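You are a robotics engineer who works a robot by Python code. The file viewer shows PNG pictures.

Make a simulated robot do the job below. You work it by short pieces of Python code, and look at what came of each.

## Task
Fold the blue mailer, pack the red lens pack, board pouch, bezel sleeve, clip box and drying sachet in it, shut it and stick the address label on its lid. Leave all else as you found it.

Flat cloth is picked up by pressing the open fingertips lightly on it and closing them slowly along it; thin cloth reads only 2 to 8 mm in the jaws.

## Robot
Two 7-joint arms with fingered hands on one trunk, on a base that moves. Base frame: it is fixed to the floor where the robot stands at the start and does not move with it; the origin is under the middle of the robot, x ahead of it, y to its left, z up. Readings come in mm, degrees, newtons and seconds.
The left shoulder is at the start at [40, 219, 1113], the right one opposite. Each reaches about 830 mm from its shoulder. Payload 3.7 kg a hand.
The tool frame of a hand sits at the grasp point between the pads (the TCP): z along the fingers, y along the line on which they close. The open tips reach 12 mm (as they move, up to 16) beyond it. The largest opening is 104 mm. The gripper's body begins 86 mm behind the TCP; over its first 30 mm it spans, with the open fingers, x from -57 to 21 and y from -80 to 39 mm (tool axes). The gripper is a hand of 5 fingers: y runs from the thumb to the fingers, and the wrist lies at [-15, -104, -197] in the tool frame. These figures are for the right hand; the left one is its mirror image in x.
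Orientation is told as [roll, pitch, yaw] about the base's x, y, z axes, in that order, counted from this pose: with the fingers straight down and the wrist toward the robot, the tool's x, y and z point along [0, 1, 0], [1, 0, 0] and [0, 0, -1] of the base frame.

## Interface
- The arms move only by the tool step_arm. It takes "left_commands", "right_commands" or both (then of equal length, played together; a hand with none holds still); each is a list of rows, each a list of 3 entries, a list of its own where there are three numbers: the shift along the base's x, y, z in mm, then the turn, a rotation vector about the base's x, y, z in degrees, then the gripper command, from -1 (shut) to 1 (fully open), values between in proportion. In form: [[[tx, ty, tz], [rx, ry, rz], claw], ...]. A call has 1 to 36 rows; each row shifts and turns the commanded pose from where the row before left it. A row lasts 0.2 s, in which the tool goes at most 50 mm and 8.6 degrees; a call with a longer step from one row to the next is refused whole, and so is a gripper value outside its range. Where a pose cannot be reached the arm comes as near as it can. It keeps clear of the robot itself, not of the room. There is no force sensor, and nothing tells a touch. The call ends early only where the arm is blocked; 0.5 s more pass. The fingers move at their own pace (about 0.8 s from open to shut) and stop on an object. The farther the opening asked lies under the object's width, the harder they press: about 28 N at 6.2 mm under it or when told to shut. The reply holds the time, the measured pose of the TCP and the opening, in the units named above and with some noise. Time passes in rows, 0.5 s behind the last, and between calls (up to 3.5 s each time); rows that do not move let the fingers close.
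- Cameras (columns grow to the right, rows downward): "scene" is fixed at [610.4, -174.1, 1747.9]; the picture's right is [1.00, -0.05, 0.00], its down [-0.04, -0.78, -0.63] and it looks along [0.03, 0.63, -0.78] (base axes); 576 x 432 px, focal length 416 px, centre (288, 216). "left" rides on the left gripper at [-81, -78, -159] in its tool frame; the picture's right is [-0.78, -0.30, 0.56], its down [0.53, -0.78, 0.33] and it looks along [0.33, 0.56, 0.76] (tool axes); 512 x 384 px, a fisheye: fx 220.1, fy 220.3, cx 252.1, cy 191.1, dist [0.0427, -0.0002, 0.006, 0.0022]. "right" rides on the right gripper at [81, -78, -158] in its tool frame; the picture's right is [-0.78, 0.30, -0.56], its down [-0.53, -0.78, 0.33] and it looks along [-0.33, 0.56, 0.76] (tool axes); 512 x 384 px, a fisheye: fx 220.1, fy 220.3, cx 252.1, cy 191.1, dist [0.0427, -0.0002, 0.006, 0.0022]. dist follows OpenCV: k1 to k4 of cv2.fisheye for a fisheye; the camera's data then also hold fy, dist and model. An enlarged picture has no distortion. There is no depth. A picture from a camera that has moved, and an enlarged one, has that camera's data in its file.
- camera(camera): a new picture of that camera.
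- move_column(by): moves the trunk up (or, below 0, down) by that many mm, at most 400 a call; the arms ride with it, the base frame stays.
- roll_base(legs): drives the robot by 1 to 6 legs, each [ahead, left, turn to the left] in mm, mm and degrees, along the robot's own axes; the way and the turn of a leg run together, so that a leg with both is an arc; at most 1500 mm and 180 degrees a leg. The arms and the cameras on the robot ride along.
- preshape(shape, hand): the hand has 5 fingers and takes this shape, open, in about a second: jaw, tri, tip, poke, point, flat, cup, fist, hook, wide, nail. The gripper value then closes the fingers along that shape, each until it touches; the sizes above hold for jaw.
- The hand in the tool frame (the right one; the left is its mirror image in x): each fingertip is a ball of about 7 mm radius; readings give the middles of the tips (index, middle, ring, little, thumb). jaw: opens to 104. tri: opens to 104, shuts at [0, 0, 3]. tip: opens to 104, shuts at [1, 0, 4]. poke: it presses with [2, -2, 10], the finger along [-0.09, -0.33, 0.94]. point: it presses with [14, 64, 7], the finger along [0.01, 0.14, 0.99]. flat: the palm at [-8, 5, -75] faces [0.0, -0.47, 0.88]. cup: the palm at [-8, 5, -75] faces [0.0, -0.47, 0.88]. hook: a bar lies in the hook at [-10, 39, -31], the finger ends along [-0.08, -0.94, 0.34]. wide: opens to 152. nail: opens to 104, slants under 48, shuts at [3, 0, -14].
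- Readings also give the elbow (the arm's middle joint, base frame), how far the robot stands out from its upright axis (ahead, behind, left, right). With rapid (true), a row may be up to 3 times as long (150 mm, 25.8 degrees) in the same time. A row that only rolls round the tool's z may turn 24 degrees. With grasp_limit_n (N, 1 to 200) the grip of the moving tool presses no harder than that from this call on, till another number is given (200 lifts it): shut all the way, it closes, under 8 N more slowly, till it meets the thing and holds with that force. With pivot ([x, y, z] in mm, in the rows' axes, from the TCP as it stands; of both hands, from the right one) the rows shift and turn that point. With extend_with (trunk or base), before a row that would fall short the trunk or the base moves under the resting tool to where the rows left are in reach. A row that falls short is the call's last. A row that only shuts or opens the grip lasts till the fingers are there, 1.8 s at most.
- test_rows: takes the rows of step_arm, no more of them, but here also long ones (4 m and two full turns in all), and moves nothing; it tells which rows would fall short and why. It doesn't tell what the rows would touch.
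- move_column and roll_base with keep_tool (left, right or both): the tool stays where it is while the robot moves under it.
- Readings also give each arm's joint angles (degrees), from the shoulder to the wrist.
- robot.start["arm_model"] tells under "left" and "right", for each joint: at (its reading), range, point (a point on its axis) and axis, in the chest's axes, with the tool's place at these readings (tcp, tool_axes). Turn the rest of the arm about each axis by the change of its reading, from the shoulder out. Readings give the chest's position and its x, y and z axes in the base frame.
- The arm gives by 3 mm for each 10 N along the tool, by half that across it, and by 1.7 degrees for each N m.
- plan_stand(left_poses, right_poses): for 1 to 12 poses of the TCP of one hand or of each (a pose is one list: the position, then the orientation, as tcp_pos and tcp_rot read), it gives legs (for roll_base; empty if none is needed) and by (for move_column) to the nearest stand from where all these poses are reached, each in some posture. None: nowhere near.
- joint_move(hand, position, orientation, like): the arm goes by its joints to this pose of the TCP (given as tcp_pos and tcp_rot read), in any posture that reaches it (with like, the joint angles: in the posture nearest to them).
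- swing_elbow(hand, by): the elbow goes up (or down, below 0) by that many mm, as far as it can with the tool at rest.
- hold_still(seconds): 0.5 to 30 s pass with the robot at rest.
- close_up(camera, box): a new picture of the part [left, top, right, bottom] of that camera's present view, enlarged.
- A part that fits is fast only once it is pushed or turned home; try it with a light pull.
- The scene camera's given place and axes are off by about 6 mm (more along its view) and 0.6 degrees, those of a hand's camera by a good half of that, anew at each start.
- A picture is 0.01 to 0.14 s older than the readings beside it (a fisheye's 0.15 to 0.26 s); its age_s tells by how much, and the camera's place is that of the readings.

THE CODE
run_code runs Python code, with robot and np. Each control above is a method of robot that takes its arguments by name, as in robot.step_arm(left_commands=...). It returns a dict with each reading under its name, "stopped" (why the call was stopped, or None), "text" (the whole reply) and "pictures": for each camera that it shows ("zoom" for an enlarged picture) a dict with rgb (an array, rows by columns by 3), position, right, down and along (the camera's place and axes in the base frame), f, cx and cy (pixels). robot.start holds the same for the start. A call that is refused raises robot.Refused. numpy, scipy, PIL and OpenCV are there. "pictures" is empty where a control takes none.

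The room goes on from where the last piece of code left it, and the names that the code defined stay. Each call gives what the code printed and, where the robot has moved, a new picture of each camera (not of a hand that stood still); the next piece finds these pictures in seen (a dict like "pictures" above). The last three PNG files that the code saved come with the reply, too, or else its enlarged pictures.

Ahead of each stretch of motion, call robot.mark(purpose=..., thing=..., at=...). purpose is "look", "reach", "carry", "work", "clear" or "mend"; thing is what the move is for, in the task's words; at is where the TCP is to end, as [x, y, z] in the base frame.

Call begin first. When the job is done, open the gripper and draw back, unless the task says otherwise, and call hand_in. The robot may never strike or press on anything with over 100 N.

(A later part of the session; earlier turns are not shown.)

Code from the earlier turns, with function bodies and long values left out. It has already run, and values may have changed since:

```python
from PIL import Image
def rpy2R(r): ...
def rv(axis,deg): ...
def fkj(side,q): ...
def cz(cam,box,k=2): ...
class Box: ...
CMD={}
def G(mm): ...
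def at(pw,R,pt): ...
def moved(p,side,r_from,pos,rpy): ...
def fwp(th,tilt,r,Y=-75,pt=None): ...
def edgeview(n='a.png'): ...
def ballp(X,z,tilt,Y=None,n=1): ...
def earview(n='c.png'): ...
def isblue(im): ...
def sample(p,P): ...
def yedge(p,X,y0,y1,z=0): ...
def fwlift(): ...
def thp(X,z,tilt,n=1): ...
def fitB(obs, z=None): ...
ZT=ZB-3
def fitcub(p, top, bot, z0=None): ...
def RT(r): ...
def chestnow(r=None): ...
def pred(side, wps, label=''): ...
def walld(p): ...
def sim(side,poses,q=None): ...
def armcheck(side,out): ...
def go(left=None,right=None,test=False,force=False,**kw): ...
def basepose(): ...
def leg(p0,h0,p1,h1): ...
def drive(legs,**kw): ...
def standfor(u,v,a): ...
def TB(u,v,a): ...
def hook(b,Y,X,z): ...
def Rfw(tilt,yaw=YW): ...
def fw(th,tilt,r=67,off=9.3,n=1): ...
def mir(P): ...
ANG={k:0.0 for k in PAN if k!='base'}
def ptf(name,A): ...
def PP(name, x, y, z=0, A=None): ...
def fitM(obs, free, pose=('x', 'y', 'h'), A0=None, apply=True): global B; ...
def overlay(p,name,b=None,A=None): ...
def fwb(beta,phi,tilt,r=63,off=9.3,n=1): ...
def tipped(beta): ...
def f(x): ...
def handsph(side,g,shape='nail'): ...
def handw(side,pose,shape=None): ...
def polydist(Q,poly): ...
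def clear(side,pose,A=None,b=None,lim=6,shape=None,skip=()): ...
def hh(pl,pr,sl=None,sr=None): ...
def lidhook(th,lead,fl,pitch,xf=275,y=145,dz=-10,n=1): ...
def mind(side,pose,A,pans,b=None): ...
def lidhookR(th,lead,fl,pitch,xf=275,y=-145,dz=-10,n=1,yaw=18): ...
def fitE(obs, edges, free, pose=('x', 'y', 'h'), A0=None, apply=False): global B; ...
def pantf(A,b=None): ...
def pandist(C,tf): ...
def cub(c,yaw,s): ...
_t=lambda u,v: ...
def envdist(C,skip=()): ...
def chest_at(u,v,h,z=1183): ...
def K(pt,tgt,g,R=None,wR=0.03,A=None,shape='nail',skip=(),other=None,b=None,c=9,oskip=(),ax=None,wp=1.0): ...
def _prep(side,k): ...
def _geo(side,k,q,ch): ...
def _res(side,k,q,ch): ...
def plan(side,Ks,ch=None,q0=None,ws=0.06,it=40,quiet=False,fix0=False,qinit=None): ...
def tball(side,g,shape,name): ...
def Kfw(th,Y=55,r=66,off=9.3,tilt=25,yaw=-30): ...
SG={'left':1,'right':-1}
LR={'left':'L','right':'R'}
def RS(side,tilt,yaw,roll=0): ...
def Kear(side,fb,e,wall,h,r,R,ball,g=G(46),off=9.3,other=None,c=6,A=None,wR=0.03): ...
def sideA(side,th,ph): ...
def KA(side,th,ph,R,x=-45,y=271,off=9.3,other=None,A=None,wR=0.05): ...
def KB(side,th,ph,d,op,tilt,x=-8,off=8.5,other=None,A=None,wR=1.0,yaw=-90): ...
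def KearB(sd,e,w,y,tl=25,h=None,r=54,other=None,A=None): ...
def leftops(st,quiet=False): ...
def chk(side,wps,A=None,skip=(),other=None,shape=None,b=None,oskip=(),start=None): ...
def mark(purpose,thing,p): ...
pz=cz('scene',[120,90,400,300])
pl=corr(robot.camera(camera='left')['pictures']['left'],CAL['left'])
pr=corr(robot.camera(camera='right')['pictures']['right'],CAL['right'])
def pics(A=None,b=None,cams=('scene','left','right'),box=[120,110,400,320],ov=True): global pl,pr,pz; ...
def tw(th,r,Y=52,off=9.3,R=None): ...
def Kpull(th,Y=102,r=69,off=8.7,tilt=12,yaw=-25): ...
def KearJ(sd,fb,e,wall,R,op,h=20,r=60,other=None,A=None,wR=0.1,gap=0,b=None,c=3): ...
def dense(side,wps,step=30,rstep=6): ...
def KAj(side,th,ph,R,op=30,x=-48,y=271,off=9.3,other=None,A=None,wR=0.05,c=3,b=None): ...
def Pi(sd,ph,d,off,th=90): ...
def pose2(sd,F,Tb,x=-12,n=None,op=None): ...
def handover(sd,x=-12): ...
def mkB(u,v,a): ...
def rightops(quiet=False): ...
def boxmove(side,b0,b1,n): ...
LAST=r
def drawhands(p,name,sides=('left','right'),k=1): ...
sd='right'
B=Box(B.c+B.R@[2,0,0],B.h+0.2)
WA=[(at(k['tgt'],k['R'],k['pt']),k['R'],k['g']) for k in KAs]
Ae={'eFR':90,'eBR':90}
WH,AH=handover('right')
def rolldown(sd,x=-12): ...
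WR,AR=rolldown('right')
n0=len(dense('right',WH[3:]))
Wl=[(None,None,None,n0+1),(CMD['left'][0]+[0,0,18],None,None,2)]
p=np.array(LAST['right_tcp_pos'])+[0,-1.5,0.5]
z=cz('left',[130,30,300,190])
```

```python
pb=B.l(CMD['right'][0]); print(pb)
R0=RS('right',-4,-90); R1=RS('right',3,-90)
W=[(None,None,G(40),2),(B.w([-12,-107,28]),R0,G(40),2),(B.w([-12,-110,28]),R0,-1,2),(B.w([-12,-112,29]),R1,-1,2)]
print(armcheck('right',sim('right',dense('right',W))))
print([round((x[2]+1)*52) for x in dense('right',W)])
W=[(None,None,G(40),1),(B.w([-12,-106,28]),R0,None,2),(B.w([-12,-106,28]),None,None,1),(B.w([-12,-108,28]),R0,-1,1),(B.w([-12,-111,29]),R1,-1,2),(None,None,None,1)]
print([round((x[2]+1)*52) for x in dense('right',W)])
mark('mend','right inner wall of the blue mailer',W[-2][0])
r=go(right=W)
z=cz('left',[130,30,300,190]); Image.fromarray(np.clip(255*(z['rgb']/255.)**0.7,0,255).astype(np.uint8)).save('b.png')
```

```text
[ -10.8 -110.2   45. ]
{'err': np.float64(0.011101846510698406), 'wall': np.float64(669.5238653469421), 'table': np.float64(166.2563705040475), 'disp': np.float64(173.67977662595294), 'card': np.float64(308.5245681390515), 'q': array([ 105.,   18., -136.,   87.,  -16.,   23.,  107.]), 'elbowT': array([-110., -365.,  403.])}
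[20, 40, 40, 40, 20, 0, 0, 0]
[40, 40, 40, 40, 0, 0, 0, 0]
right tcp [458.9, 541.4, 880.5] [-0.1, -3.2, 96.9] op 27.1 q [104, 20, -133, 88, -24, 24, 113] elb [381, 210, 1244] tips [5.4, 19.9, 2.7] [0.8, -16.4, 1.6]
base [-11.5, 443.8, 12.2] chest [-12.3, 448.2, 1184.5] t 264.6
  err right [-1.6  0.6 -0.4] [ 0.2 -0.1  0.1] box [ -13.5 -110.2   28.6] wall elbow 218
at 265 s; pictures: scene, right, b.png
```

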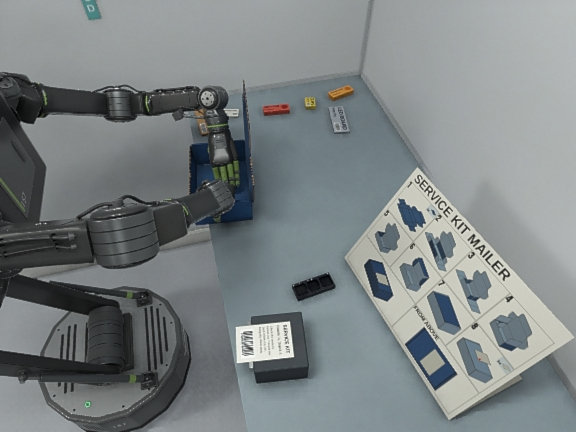

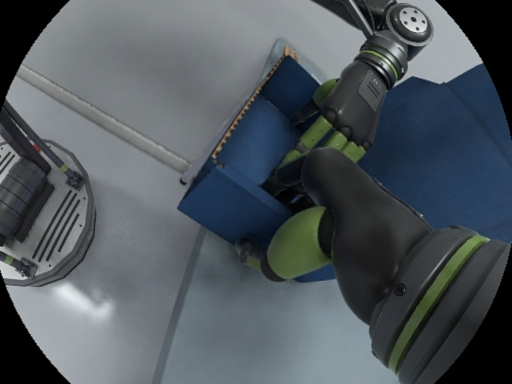

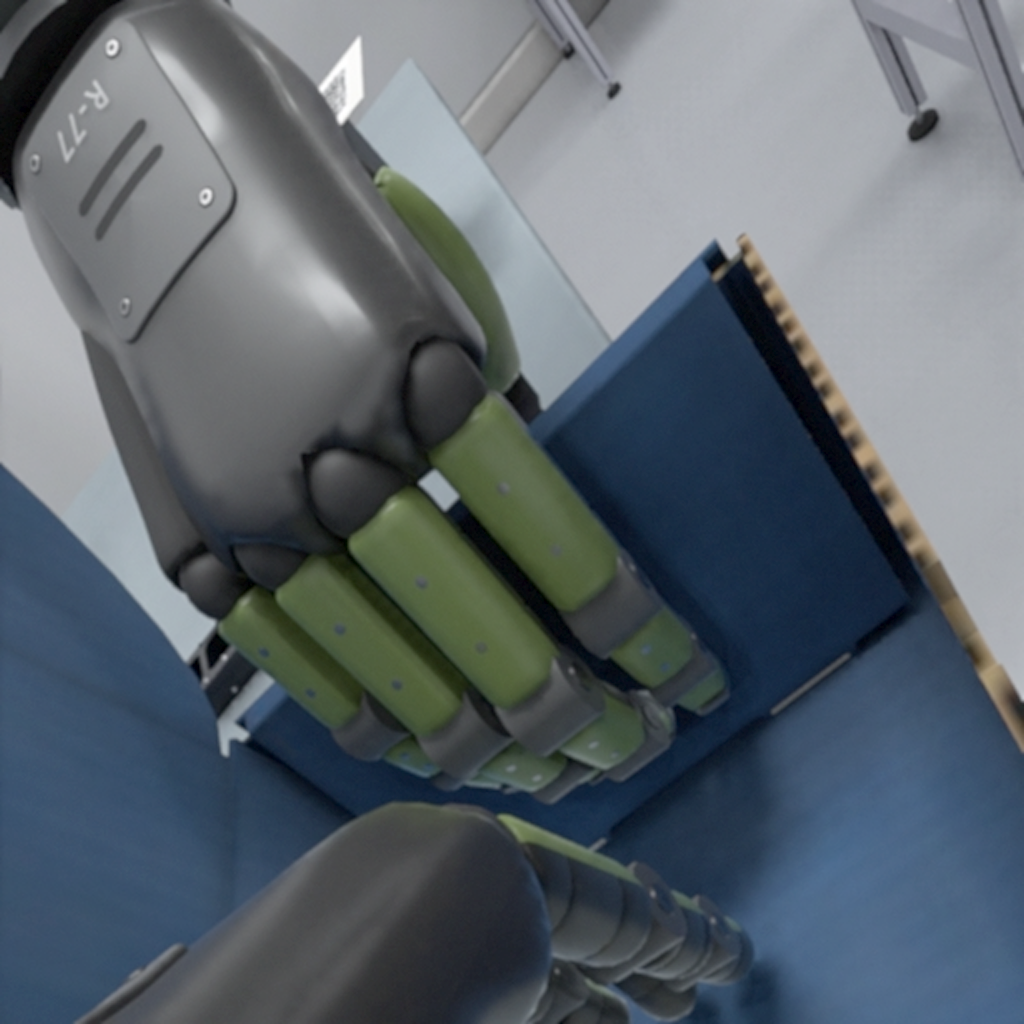

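```python
r=go(right=[(CMD['right'][0]+B.R@[0,-2,0],RS('right',0,-90),-1,1),(None,None,-1,2)],grasp_limit_n=200)
z=cz('left',[130,30,300,190]); Image.fromarray(np.clip(255*(z['rgb']/255.)**0.7,0,255).astype(np.uint8)).save('b.png')
```

```text
right tcp [459.2, 538.9, 881.1] [0.2, -0.2, 97.0] op 15.0 q [106, 17, -136, 87, -24, 25, 115] elb [380, 226, 1251] tips [5.5, 12.4, 2.8] [-0.2, -4.5, -0.2]
base [-11.5, 443.8, 12.2] chest [-12.2, 447.9, 1184.5] t 265.9
  err right [-1.5  0.1  0.2] [0.2 0.2 0.2] box [ -13.5 -112.7   29.2] wall elbow 218
at 266 s; pictures: scene, right, b.png
```

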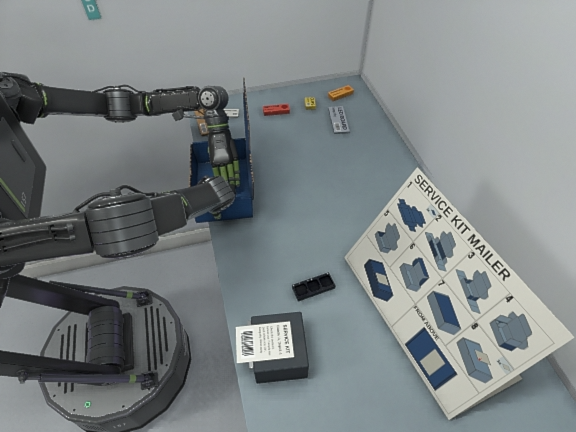

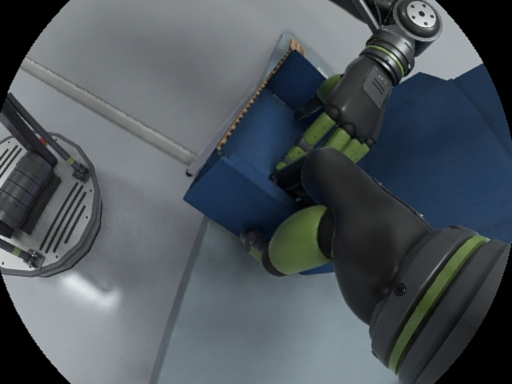

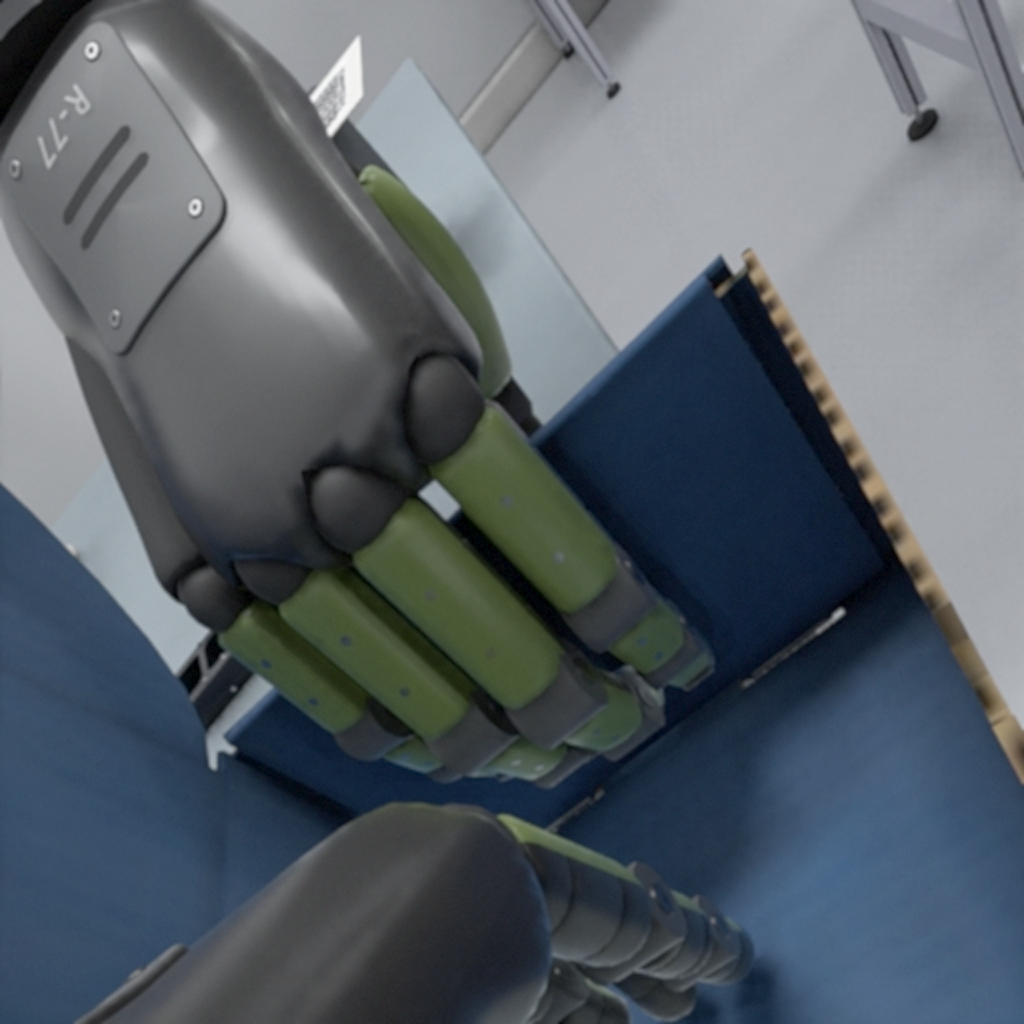

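```python
ANG.update({'sR':90,'bR':90,'iR':90,'eFR':90,'eBR':90})
print(LAST['text'][:1800])
p,R,P,A_=fkj('left',np.array(LAST['left_joint angles'])); print(P.round(),np.linalg.norm(P[3]-P[1]),np.linalg.norm(P[5]-P[3]))
ITM={'bezel':((386.2,978.8),14.6,(48,157,8)),'gel':((472.9,1007.9),-3.3,(60,40,8)),'lens':((632.1,1011.7),5.6,(90,32,19)),'pouch':((841.4,952.3),1.6,(52,134,8)),'clip':((754,1041),0,(33,50,16))}
def Kpick(n,dyaw=0):
    c,yw,s=ITM[n]; return K([0,0,0],[c[0],c[1],ZT+10],G(s[0]+12),rpy2R([0,0,yw+dyaw]),wR=2,shape='jaw',skip=('tb','ib','mb','rb','idip','mdip','rdip','lb','tip'),oskip=(n,),b=Bp,c=5)
Bp=mkB(150,0,-5)
for st in [(-345,0,0),(-345,40,0),(-345,40,-12),(-345,60,-20)]:
  for z in (1183,1113):
    out=[]
    for n in ITM:
        W,Q,c=plan('left',[Kpick(n)],ch=chest_at(*st,z=z),quiet=True,q0=[30,20,-10,80,20,-70,0]); out.append((n,round(c),int(Q[0][3])))
    print(st,z,out)
```

```text
clock: 265.9
left_tcp_pos: [460.3, 687.9, 871.8]
left_tcp_rot: [0.0, -0.2, -81.8]
left_opening: 103.1
left_shape: jaw
left_fingertips: [[-6.1, 57.4, 3.2], [11.0, 58.7, 3.7], [26.9, 58.8, 0.0], [42.7, 57.0, -19.2], [-0.3, -59.1, 2.2]]
left_joint angles: [51.1, 28.1, -41.2, 75.4, 82.8, -87.5, -63.5]
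left_elbow: [177.8, 853.3, 1014.3]
right_tcp_pos: [459.2, 538.9, 881.1]
right_tcp_rot: [0.2, -0.2, 97.0]
right_opening: 15.0
right_shape: jaw
right_fingertips: [[5.5, 12.4, 2.8], [-9.3, 13.2, 2.2], [-26.7, 12.8, -1.1], [-43.3, 13.1, -11.8], [-0.2, -4.5, -0.2]]
right_joint angles: [106.1, 17.3, -135.5, 87.3, -24.0, 24.8, 115.0]
right_elbow: [380.2, 226.1, 1251.4]
right joints allow a turn about the tool's z of: [20.0, -330.0]
trunk travel left (down, up): [-422.0, 50.0]
robot x, y, heading: [-11.5, 443.8, 12.2]
stands out: [589.0, 329.0, 436.0, 376.0]
chest position: [-12.2, 447.9, 1184.5]
chest axes: [[0.9778, 0.2094, -0.0031], [-0.2094, 0.9778, -0.0005], [0.003, 0.0012, 1.0]]
[[  40.  148.    1.]
 [  39.  217.    1.]
 [ 105.  262.  -52.]
 [ 272.  355. -166.]
 [ 362.  325. -157.]
 [ 534.  237. -109.]
 [ 532.  204. -153.]] 317.7721376143459 293.4297458856441
(-345, 0, 0) 1183 [('bezel', 3, 128), ('gel', 64, 107), ('lens', 0, 75), ('pouch', 2004, 9), ('clip', 115, 9)]
(-345, 0, 0) 1113 [('bezel', 3, 132), ('gel', 64, 111), ('lens', 0, 80), ('pouch', 942, 8), ('clip', 17, 12)]
(-345, 40, 0) 1183 [('bezel', 3, 133), ('gel', 64, 112), ('lens', 0, 80), ('pouch', 30597, 4), ('clip', 15, 12)]
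(-345, 40, 0) 1113 [('bezel', 12, 137), ('gel', 64, 116), ('lens', 0, 84), ('pouch', 780, 8), ('clip', 2, 23)]
(-345, 40, -12) 1183 [('bezel', 8, 136), ('gel', 65, 117), ('lens', 1, 89), ('pouch', 101, 9), ('clip', 1, 41)]
(-345, 40, -12) 1113 [('bezel', 26, 141), ('gel', 66, 121), ('lens', 1, 93), ('pouch', 10, 12), ('clip', 1, 48)]
(-345, 60, -20) 1183 [('bezel', 17, 138), ('gel', 66, 121), ('lens', 1, 95), ('pouch', 1, 27), ('clip', 1, 53)]
(-345, 60, -20) 1113 [('bezel', 1214, 142), ('gel', 67, 125), ('lens', 27, 99), ('pouch', 1, 36), ('clip', 1, 59)]
at 266 s; pictures: none, as the robot has not moved
```

```python
pics(ov=False,box=[120,100,400,310],cams=('scene',))
Bp=mkB(140,20,-5); ANG.update({'fw':88,'bw':88,'lid':2})
def Rroll(sd,rho,yaw=0,tilt=0,b=None):
    s=SG[sd]; return (b or B).R@rv([0,0,1],yaw*s)@rv([0,1,0],-tilt)@rv([1,0,0],-rho*s)@rpy2R([0,0,0])
def Kflap(sd,f,bw,lid,R,op=70,s_=47,d=47,gap=0,other=None,b=None,wR=0.08,A=None):
    pn='lf'+LR[sd]; AA={**(A or {}),pn:f,'bw':bw,'lid':lid}; bb=b or B
    return K(tball(sd,G(op),'jaw','ib'),bb.w(PP(pn,154.5+s_,SG[sd]*(110+d),-1.5-8.5-gap,AA)),G(op),R,A=AA,shape='jaw',skip=('ib',),other=other,c=3,wR=wR,b=b)
FP=((0,88,2,6,0),(12,91,10,0,0),(30,92,15,0,-5),(55,91,11,0,-10),(80,90,5,0,-18),(102,87,0,0,-26),(124,85,-6,0,-34))
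pinR=[Bp.w([-13,-113,29]),Bp.R@rpy2R([0,0,90]),-1,'jaw']
print(Rroll('left',50,b=Bp).T@Bp.R)
KL=[Kflap('left',f,bw,l,Rroll('left',50,yw,b=Bp),gap=gp,other=pinR,b=Bp) for f,bw,l,gp,yw in FP]
WL,Q,c=plan('left',KL)
```

```text
[[ 0.   0.6 -0.8]
 [ 1.  -0.   0. ]
 [-0.  -0.8 -0.6]]
tcp [52, 165, 119] z [0.01, -0.76, -0.65] y [1.0, -0.03, 0.05] q [56, 32, -25, 49, 91, -66, -2] e0 ipip/lfL 3 wrist/wall 84 oh 230
tcp [24, 169, 119] z [-0.06, -0.75, -0.65] y [0.99, -0.11, 0.02] q [54, 34, -25, 53, 93, -71, -2] e0 mb/lfL 3 wrist/wall 73 oh 232
tcp [4, 168, 115] z [-0.13, -0.76, -0.63] y [0.99, -0.16, -0.01] q [53, 35, -24, 53, 95, -75, -3] e0 mb/lfL 4 wrist/wall 65 oh 226
tcp [-7, 160, 114] z [-0.2, -0.75, -0.63] y [0.97, -0.24, -0.02] q [54, 34, -24, 52, 96, -79, -6] e0 mb/lfL 8 wrist/wall 68 oh 213
tcp [-10, 146, 118] z [-0.26, -0.72, -0.64] y [0.94, -0.33, -0.01] q [57, 32, -26, 49, 96, -82, -10] e0 mb/lfL 10 wrist/wall 79 oh 195
tcp [-1, 131, 123] z [-0.28, -0.7, -0.66] y [0.92, -0.39, 0.01] q [60, 29, -27, 45, 95, -84, -13] e0 mb/lfL 9 wrist/wall 96 oh 179
tcp [14, 114, 127] z [-0.28, -0.68, -0.68] y [0.91, -0.41, 0.03] q [63, 26, -28, 41, 94, -83, -16] e0 mb/lfL 4 rb/table 105 oh 164
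cost 4.5
at 266 s; pictures: a.png
```

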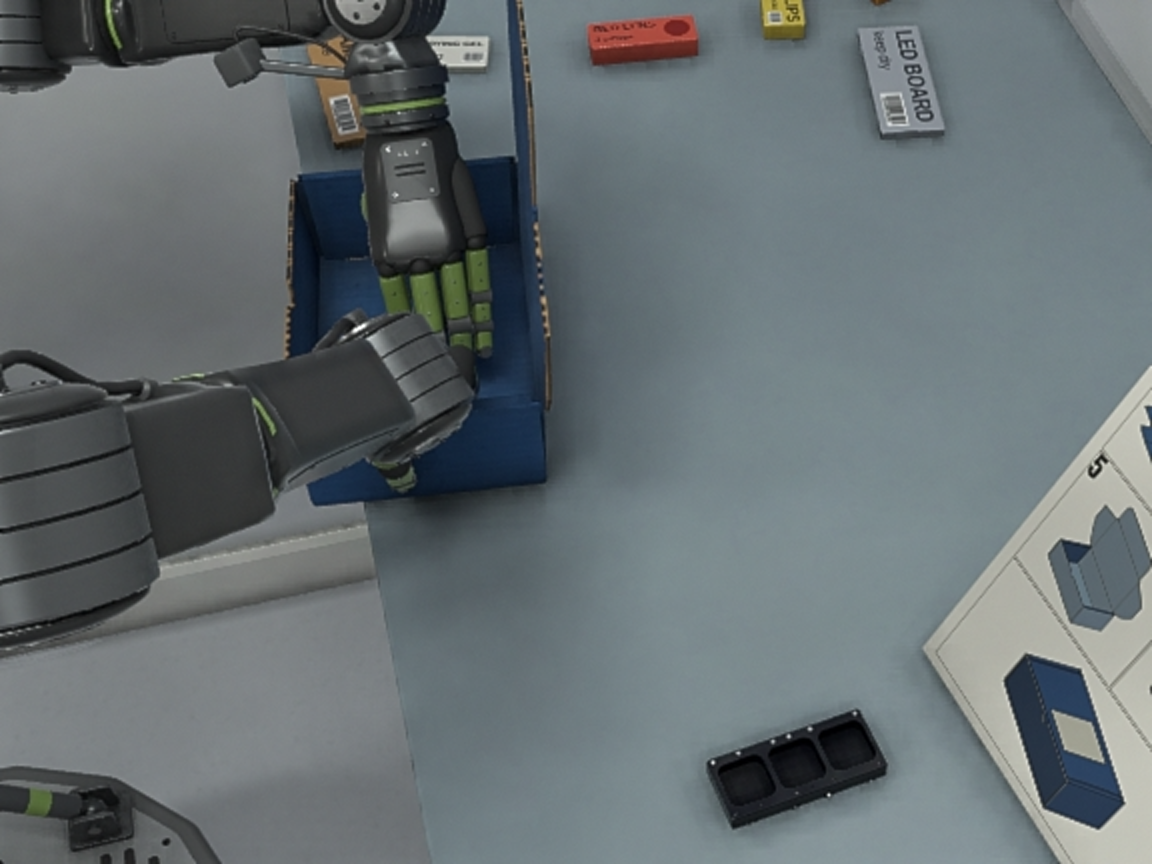

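```python
obs=[(pz,312,505,'sR',-78,-120.5,-3),(pz,546,483,'sR',78,-120.5,-3),(pz,299,174,'sL',-78,199.3,-3),(pz,514,156,'sL',78,199.3,-3),(pz,541,403,'sR',78,-199.3,-3)]
b,a=fitE(obs,[(pz,290,260,'fw',(-154.3,11.3),(-154.3,118)),(pz,523,40,'tuck',(376,80),(376,-80))],['fw','bw'])
B=b; Bcur=B; print('pinch',B.l(CMD['right'][0]),'L',B.l(CMD['left'][0]))
Wr,Bs=boxmove('right',Bcur,Bp,6); Wr=[(None,None,None,3)]+Wr; Bs=[Bcur]*3+Bs
pL=Bcur.l(CMD['left'][0])
Wl=[(Bcur.w(pL+[0,-2,44]),None,None,1),(Bcur.w(pL+[-2,0,88]),None,None,1),(Bcur.w([10,130,135]),Bcur.R@rv([1,0,0],-12)@rpy2R([0,0,-55]),G(70)),(WL[0][0]+Bp.R@[-5,52,22],WL[0][1],None),WL[0]]
Pl=dense('left',Wl,rstep=8); Pr=dense('right',Wr); print(len(Pl),len(Pr))
for i,ps in enumerate(Pl):
    bb=Bs[min(i,len(Bs)-1)]; print(i,bb.l(ps[0]).round(),clear('left',ps,b=bb,lim=20)[:1],hh(ps,Pr[min(i,len(Pr)-1)])[0])
print(armcheck('left',sim('left',Pl))); print(armcheck('right',sim('right',Pr)))
```

```text
{'x': 464.6, 'y': 663.2, 'h': 4.2, 'fw': 86.1, 'bw': 85.8} T [60.7 51.8  3. ] -7.7 res [[1, 1], [1, 0], [-1, -2], [1, -3], [-2, 3]] [0, 0]
pinch [ -13.  -123.8   29. ] L [-2.  23.8 20. ]
18 9
0 [-2. 22. 64.] [(19.8, 'wrist', 'tuck')] 42
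1 [ -4.  24. 108.] [] 41
2 [ -1.  45. 113.] [(18.5, 'lmcp', 'lid')] 66
3 [ -8.  69. 119.] [] 94
4 [-19.  94. 124.] [] 124
5 [-31. 120. 130.] [] 154
6 [-43. 146. 135.] [] 185
7 [-44. 158. 136.] [] 199
8 [-41. 168. 136.] [] 212
9 [-28. 175. 137.] [] 223
10 [-16. 182. 138.] [] 234
11 [ -3. 189. 138.] [] 246
12 [ 10. 196. 139.] [] 258
13 [ 22. 203. 140.] [(11.5, 'ib', 'lfL')] 271
14 [ 35. 210. 140.] [(10.8, 'ib', 'lfL')] 284
15 [ 47. 217. 141.] [] 293
16 [ 50. 191. 130.] [(5.6, 'ib', 'lfL')] 267
17 [ 52. 165. 119.] [(3.0, 'ipip', 'lfL')] 240
{'err': np.float64(0.026089446815870942), 'wall': np.float64(111.31874066833399), 'table': np.float64(171.35112189290632), 'disp': np.float64(509.8795316589791), 'card': np.float64(495.2819613700018), 'q': array([ 56.,  31., -23.,  49.,  89., -67.,  -2.]), 'elbowT': array([-174.,  314.,  196.])}
{'err': np.float64(0.0333648333453946), 'wall': np.float64(689.4707417745589), 'table': np.float64(161.9999999999999), 'disp': np.float64(160.07308513488795), 'card': np.float64(228.1500607225699), 'q': array([  96.,   15., -128.,   58.,  -22.,   46.,  103.]), 'elbowT': array([ -99., -346.,  355.])}
at 266 s; pictures: none, as the robot has not moved
```

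```python
Wl=Wl[:3]+[(WL[0][0]+Bp.R@[-2,58,22],WL[0][1],None)]
mark('carry','blue mailer',Wr[-1][0])
r=go(left=Wl,right=Wr,rstep=8)
B=Bp
pics(box=[140,90,420,300])
```

```text
left tcp [570.4, 875.2, 991.6] [-49.8, -3.1, 5.2] op 68.0 q [62, 33, -21, 38, 90, -73, -10] elb [188, 883, 1078] tips [-5.7, 41.9, 4.1] [-0.2, -42.9, 2.6]
right tcp [549.2, 524.9, 879.4] [0.0, -0.1, 99.0] op 11.9 q [95, 16, -127, 59, -25, 46, 104] elb [388, 236, 1201] tips [8.9, 11.1, 3.4] [0.3, -7.0, 1.4]
base [-11.5, 443.8, 12.2] chest [-10.5, 448.7, 1186.9] t 270.4
  err left [-1.4 -0.4 -1.3] [-0.1 -0.1 -0. ] box [121.  203.7 139.7] wall elbow 191
  err right [-1.6  0.9 -1.5] [ 0.1  0.  -0.5] box [  74.3 -144.1   27.5] wall elbow 191
at 270 s; pictures: scene, right, left, a.png, b.png, c.png
```

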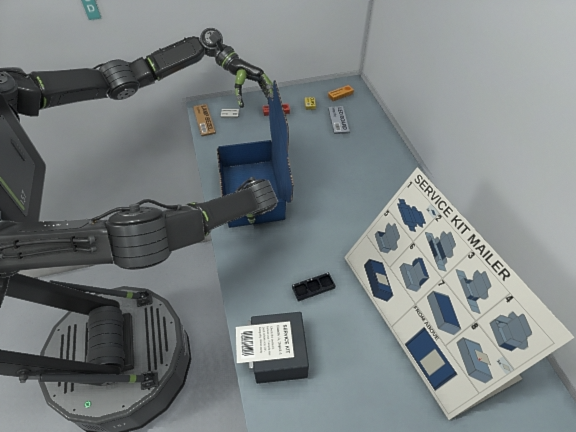

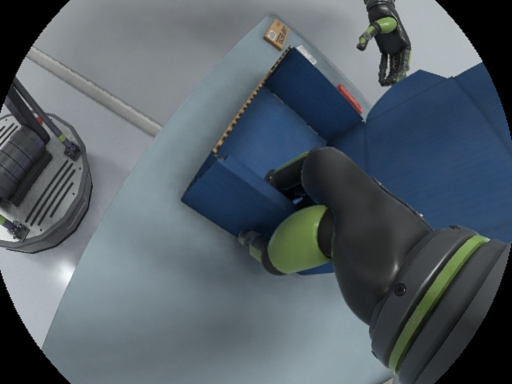

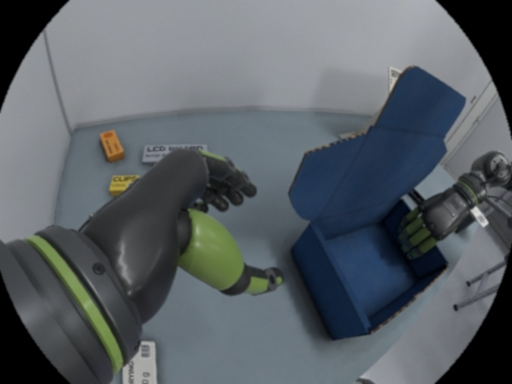

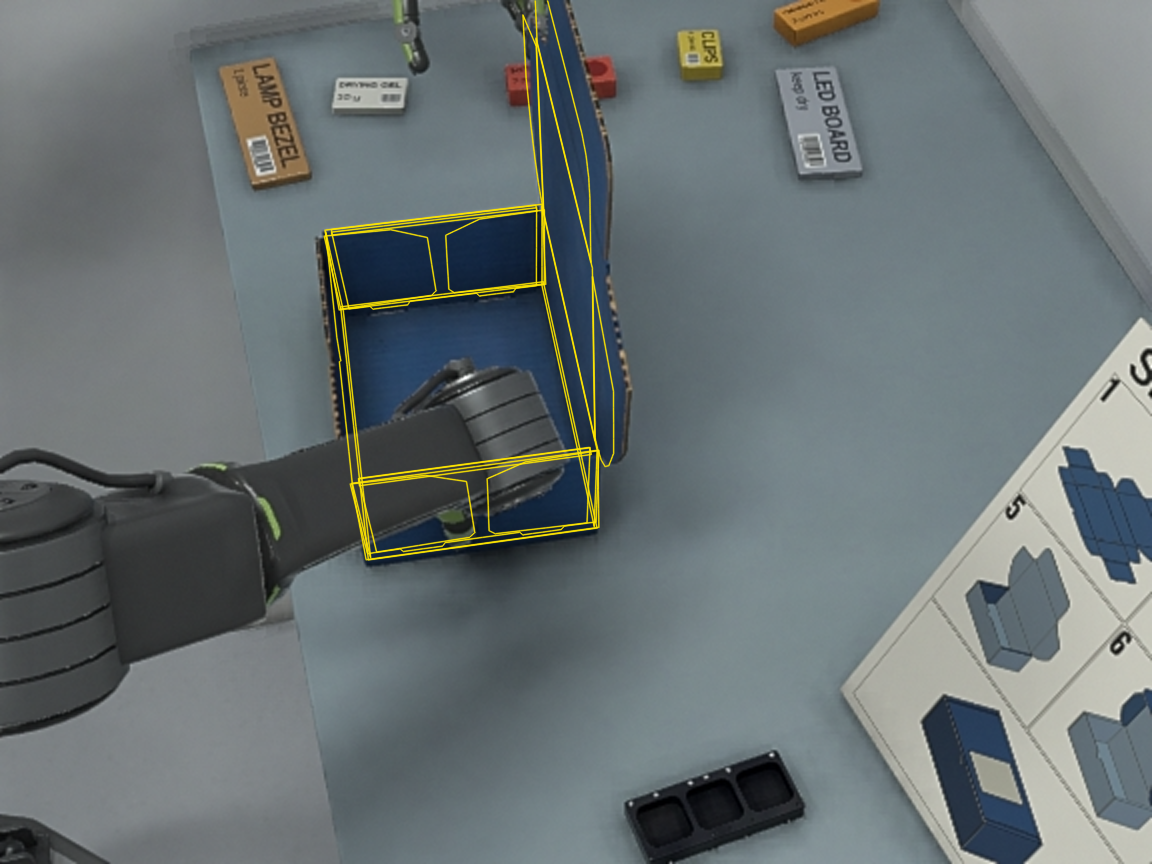

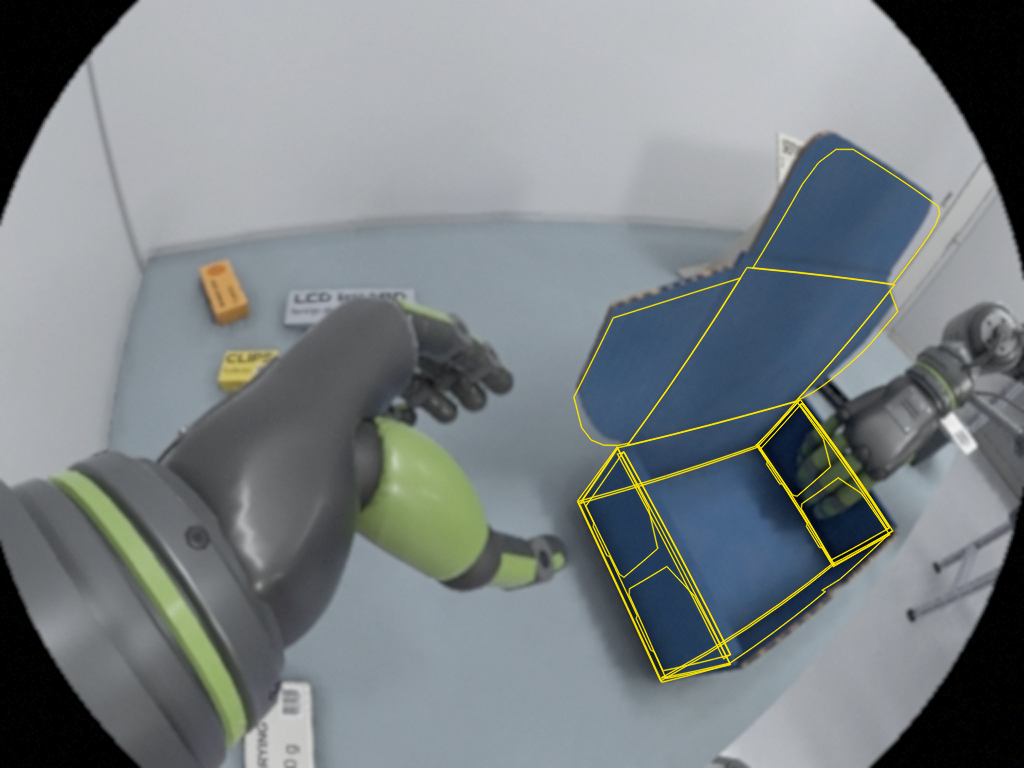

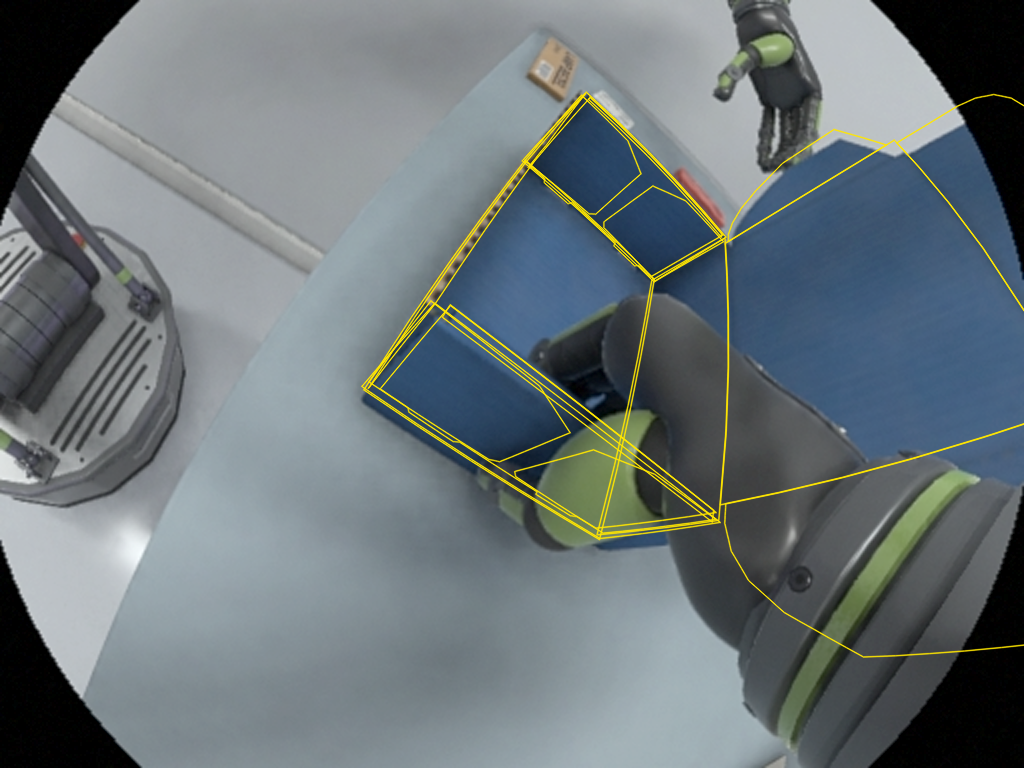

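```python
B=Box(Bp.c+Bp.R@[0,-2,0],Bp.h); ANG.update({'fw':85,'bw':85,'lid':1.5})
pinR=[CMD['right'][0].copy(),CMD['right'][1],-1,'jaw']
FP=((0,85,1.5,6,0),(8,89,8,0,0),(26,91,14,0,-5),(52,91,11,0,-10),(78,90,5,0,-18),(102,87,0,0,-26),(123,85,-6,0,-34))
KL=[Kflap('left',f,bw,l,Rroll('left',50,yw),gap=gp,other=pinR) for f,bw,l,gp,yw in FP]
WL,Q,c=plan('left',KL,quiet=True)
mark('work','left flap of the mailer lid',WL[-1][0])
r=go(left=WL[:4],right=[(CMD['right'][0]+[0,0,-3.5],None,None,1)])
pics(A=KL[3]['A'],box=[140,90,420,300])
```

```text
left tcp [523.7, 808.2, 967.0] [-50.7, 1.3, -7.2] op 68.3 q [55, 34, -23, 52, 94, -80, -5] elb [166, 882, 1046] tips [-5.1, 44.1, 3.6] [-0.2, -42.9, 2.6]
right tcp [549.0, 523.1, 877.5] [0.0, 0.0, 99.7] op 11.4 q [95, 16, -126, 59, -25, 46, 104] elb [387, 237, 1199] tips [5.8, 9.2, 1.6] [-0.1, -10.0, 2.1]
base [-11.5, 443.8, 12.2] chest [-11.9, 448.7, 1184.0] t 272.1
  err left [-1.   1.1  0.7] [ 0.2 -0.1  0.3] box [ -5.7 163.6 115.1] wall elbow 188
  err right [-1.8 -0.9  0.1] [0.  0.  0.2] box [ -14.9 -122.5   25.6] wall elbow 188
at 272 s; pictures: scene, left, a.png, b.png, c.png
```

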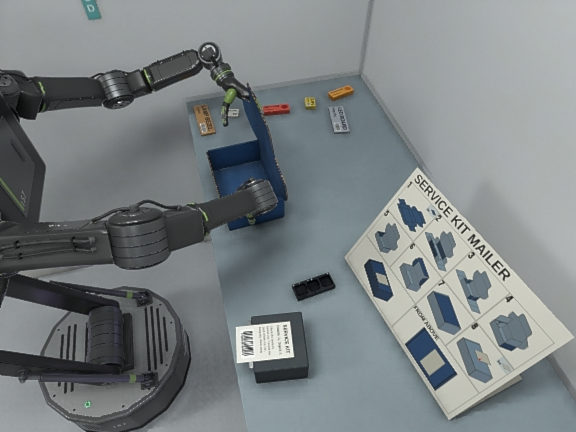

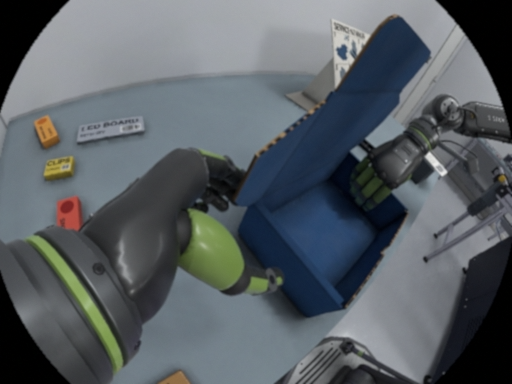

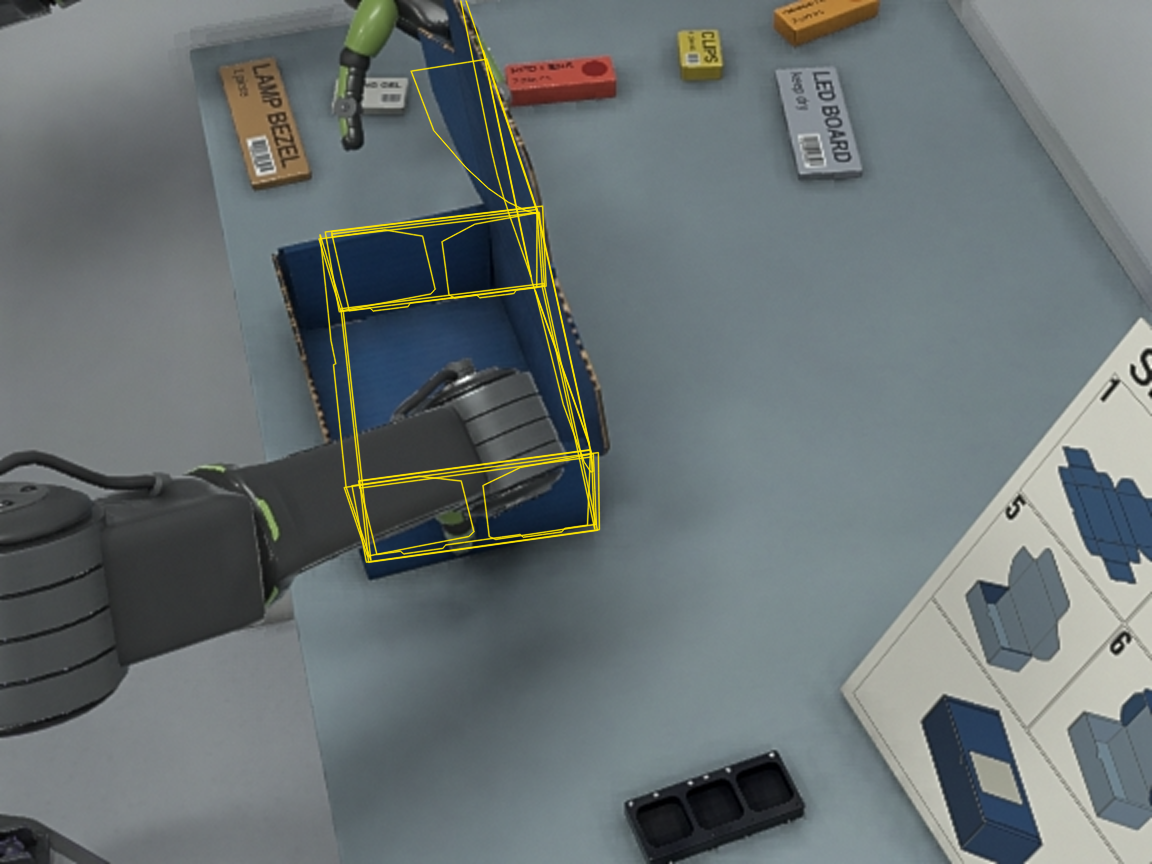

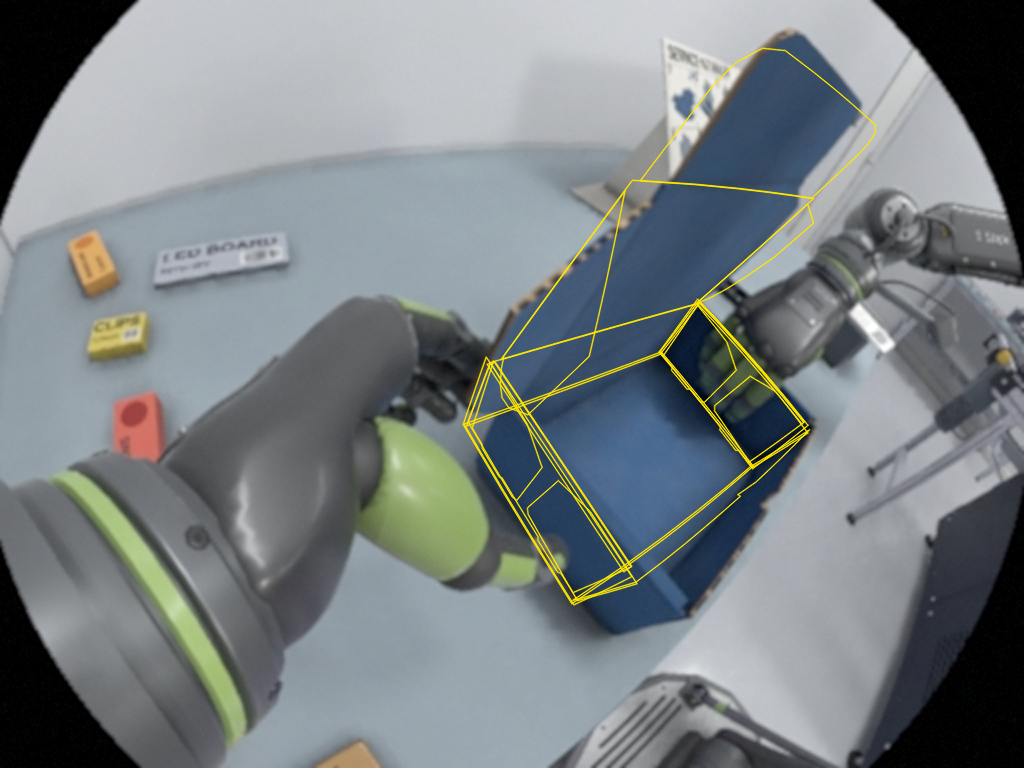

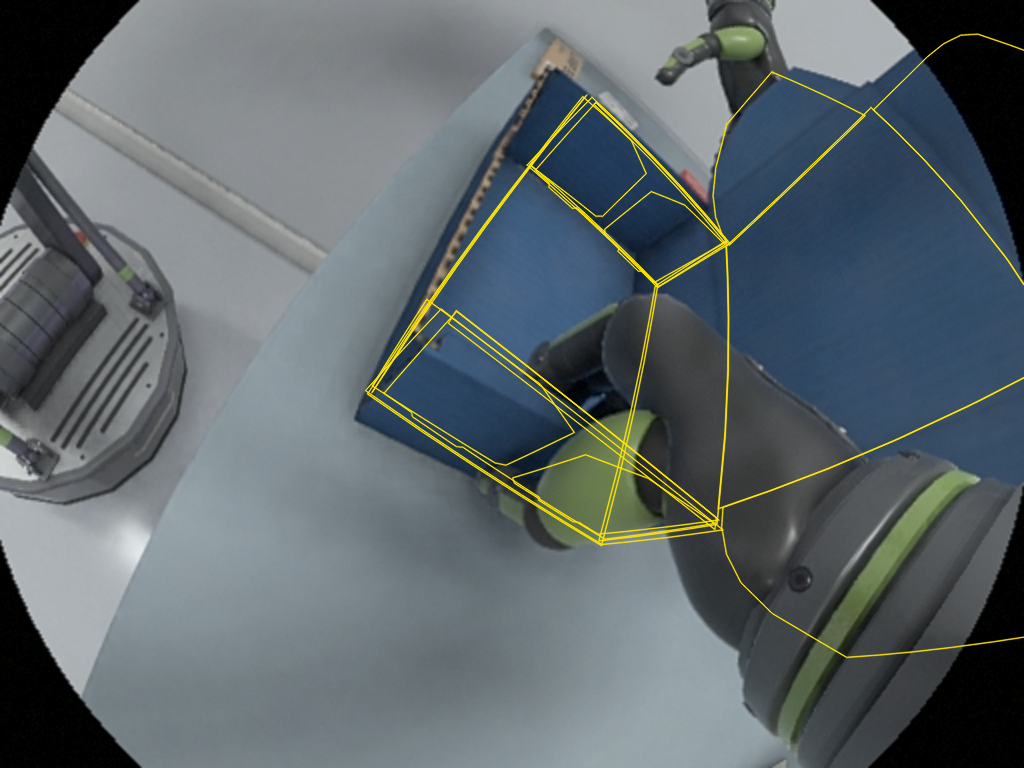

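```python
obs=[(pz,368,579,'sR',-78,-120.5,-3),(pz,280,250,'sL',-78,199.3,-3),(pz,482,206,'sL',78,199.3,-3),(pl,612/2,633/2,'sL',-78,120.5,-3),(pl,690/2,616/2,'fw',-154.3,118,-1.5),(pr,357/2,419/2,'sR',-78,-120.5,-3),(pr,548/2,72/2,'fw',-154.3,118,-1.5),(pr,790/2,68/2,'lfL',273.6,179),(pr,868/2,86/2,'lid',300,110)]
b,a=fitE(obs,[(pl,825/2,62/2,'tuck',(376,80),(376,-80))],['fw','bw','lid','lfL'],pose=('x','y','h','pitch','z'),A0={'lid':7,'lfL':10,'bw':88})
b,a=fitE(obs,[(pl,825/2,62/2,'tuck',(376,80),(376,-80))],['fw','bw','lid','lfL'],A0={'lid':7,'lfL':10,'bw':88})
pics(b=b,A=a,box=[140,90,420,300],cams=('scene','left'))
```

```text
{'x': 532.8, 'y': 640.8, 'h': 14.9, 'pitch': -1.2, 'z': 853.9, 'fw': 87.4, 'bw': 87.4, 'lid': 6.8, 'lfL': 12.0} T [122.8  15.8   5. ] 3.0 res [[1, 2], [-3, -1], [9, -6], [0, 1], [-1, -1], [-4, 0], [-1, -2], [1, -1], [-3, 1]] [-1]
{'x': 532.2, 'y': 641.3, 'h': 15.1, 'fw': 87.0, 'bw': 91.6, 'lid': 2.5, 'lfL': 8.8} T [122.2  16.4   3. ] 3.2 res [[1, 2], [-3, -1], [9, -3], [1, 1], [-2, -1], [-4, 0], [-1, -2], [0, 0], [-6, 1]] [-4]
at 272 s; pictures: a.png, b.png
```

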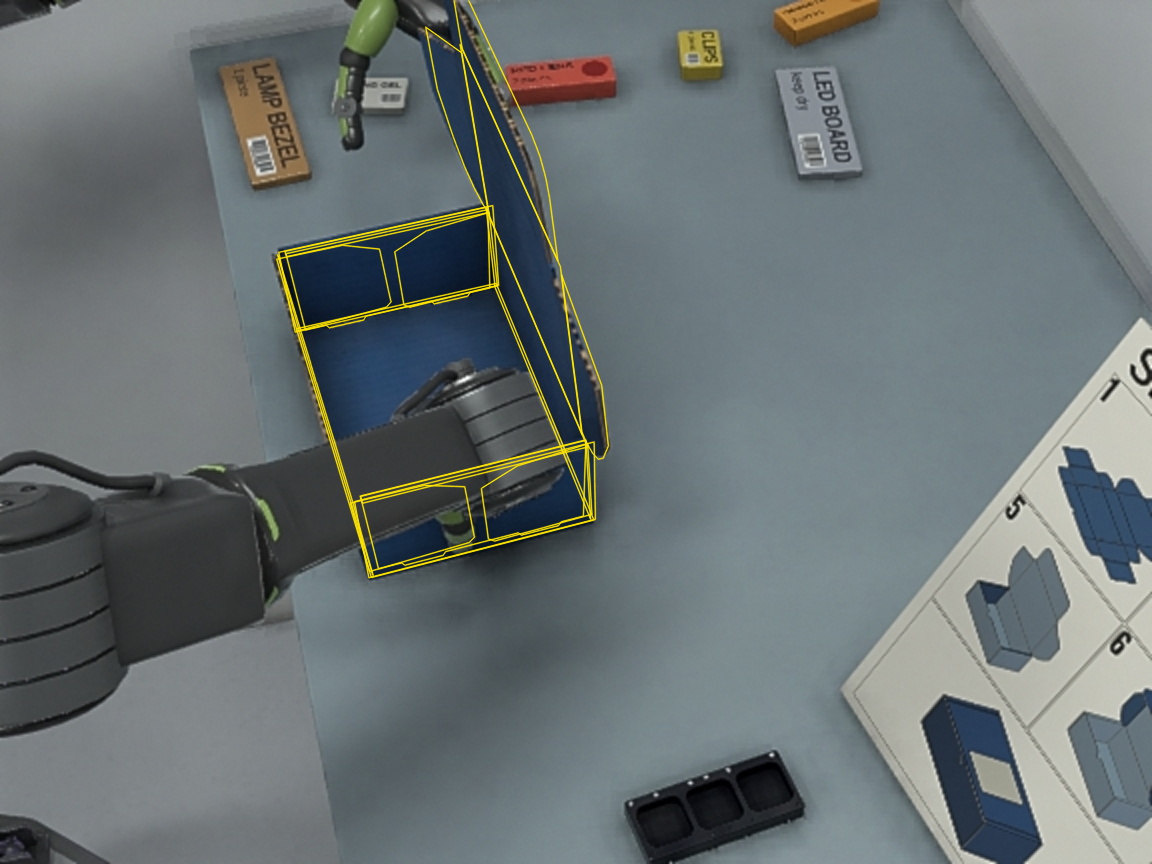

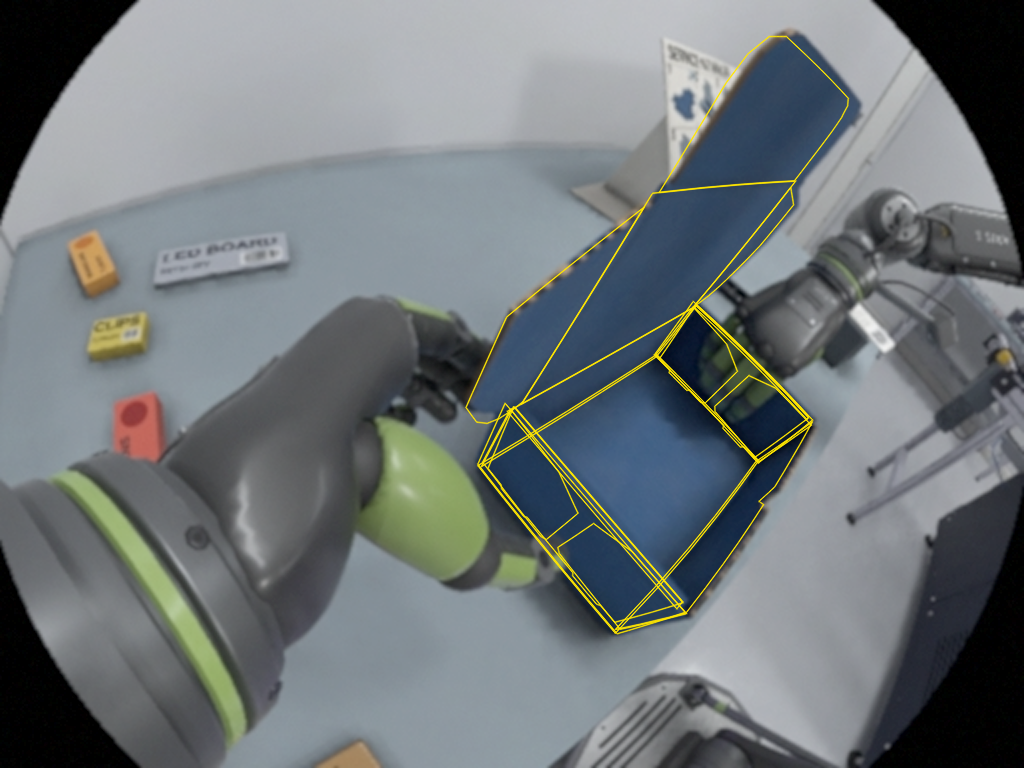

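```python
pics(A=a,b=b)
```

```text
at 272 s; pictures: a.png, b.png, c.png
```

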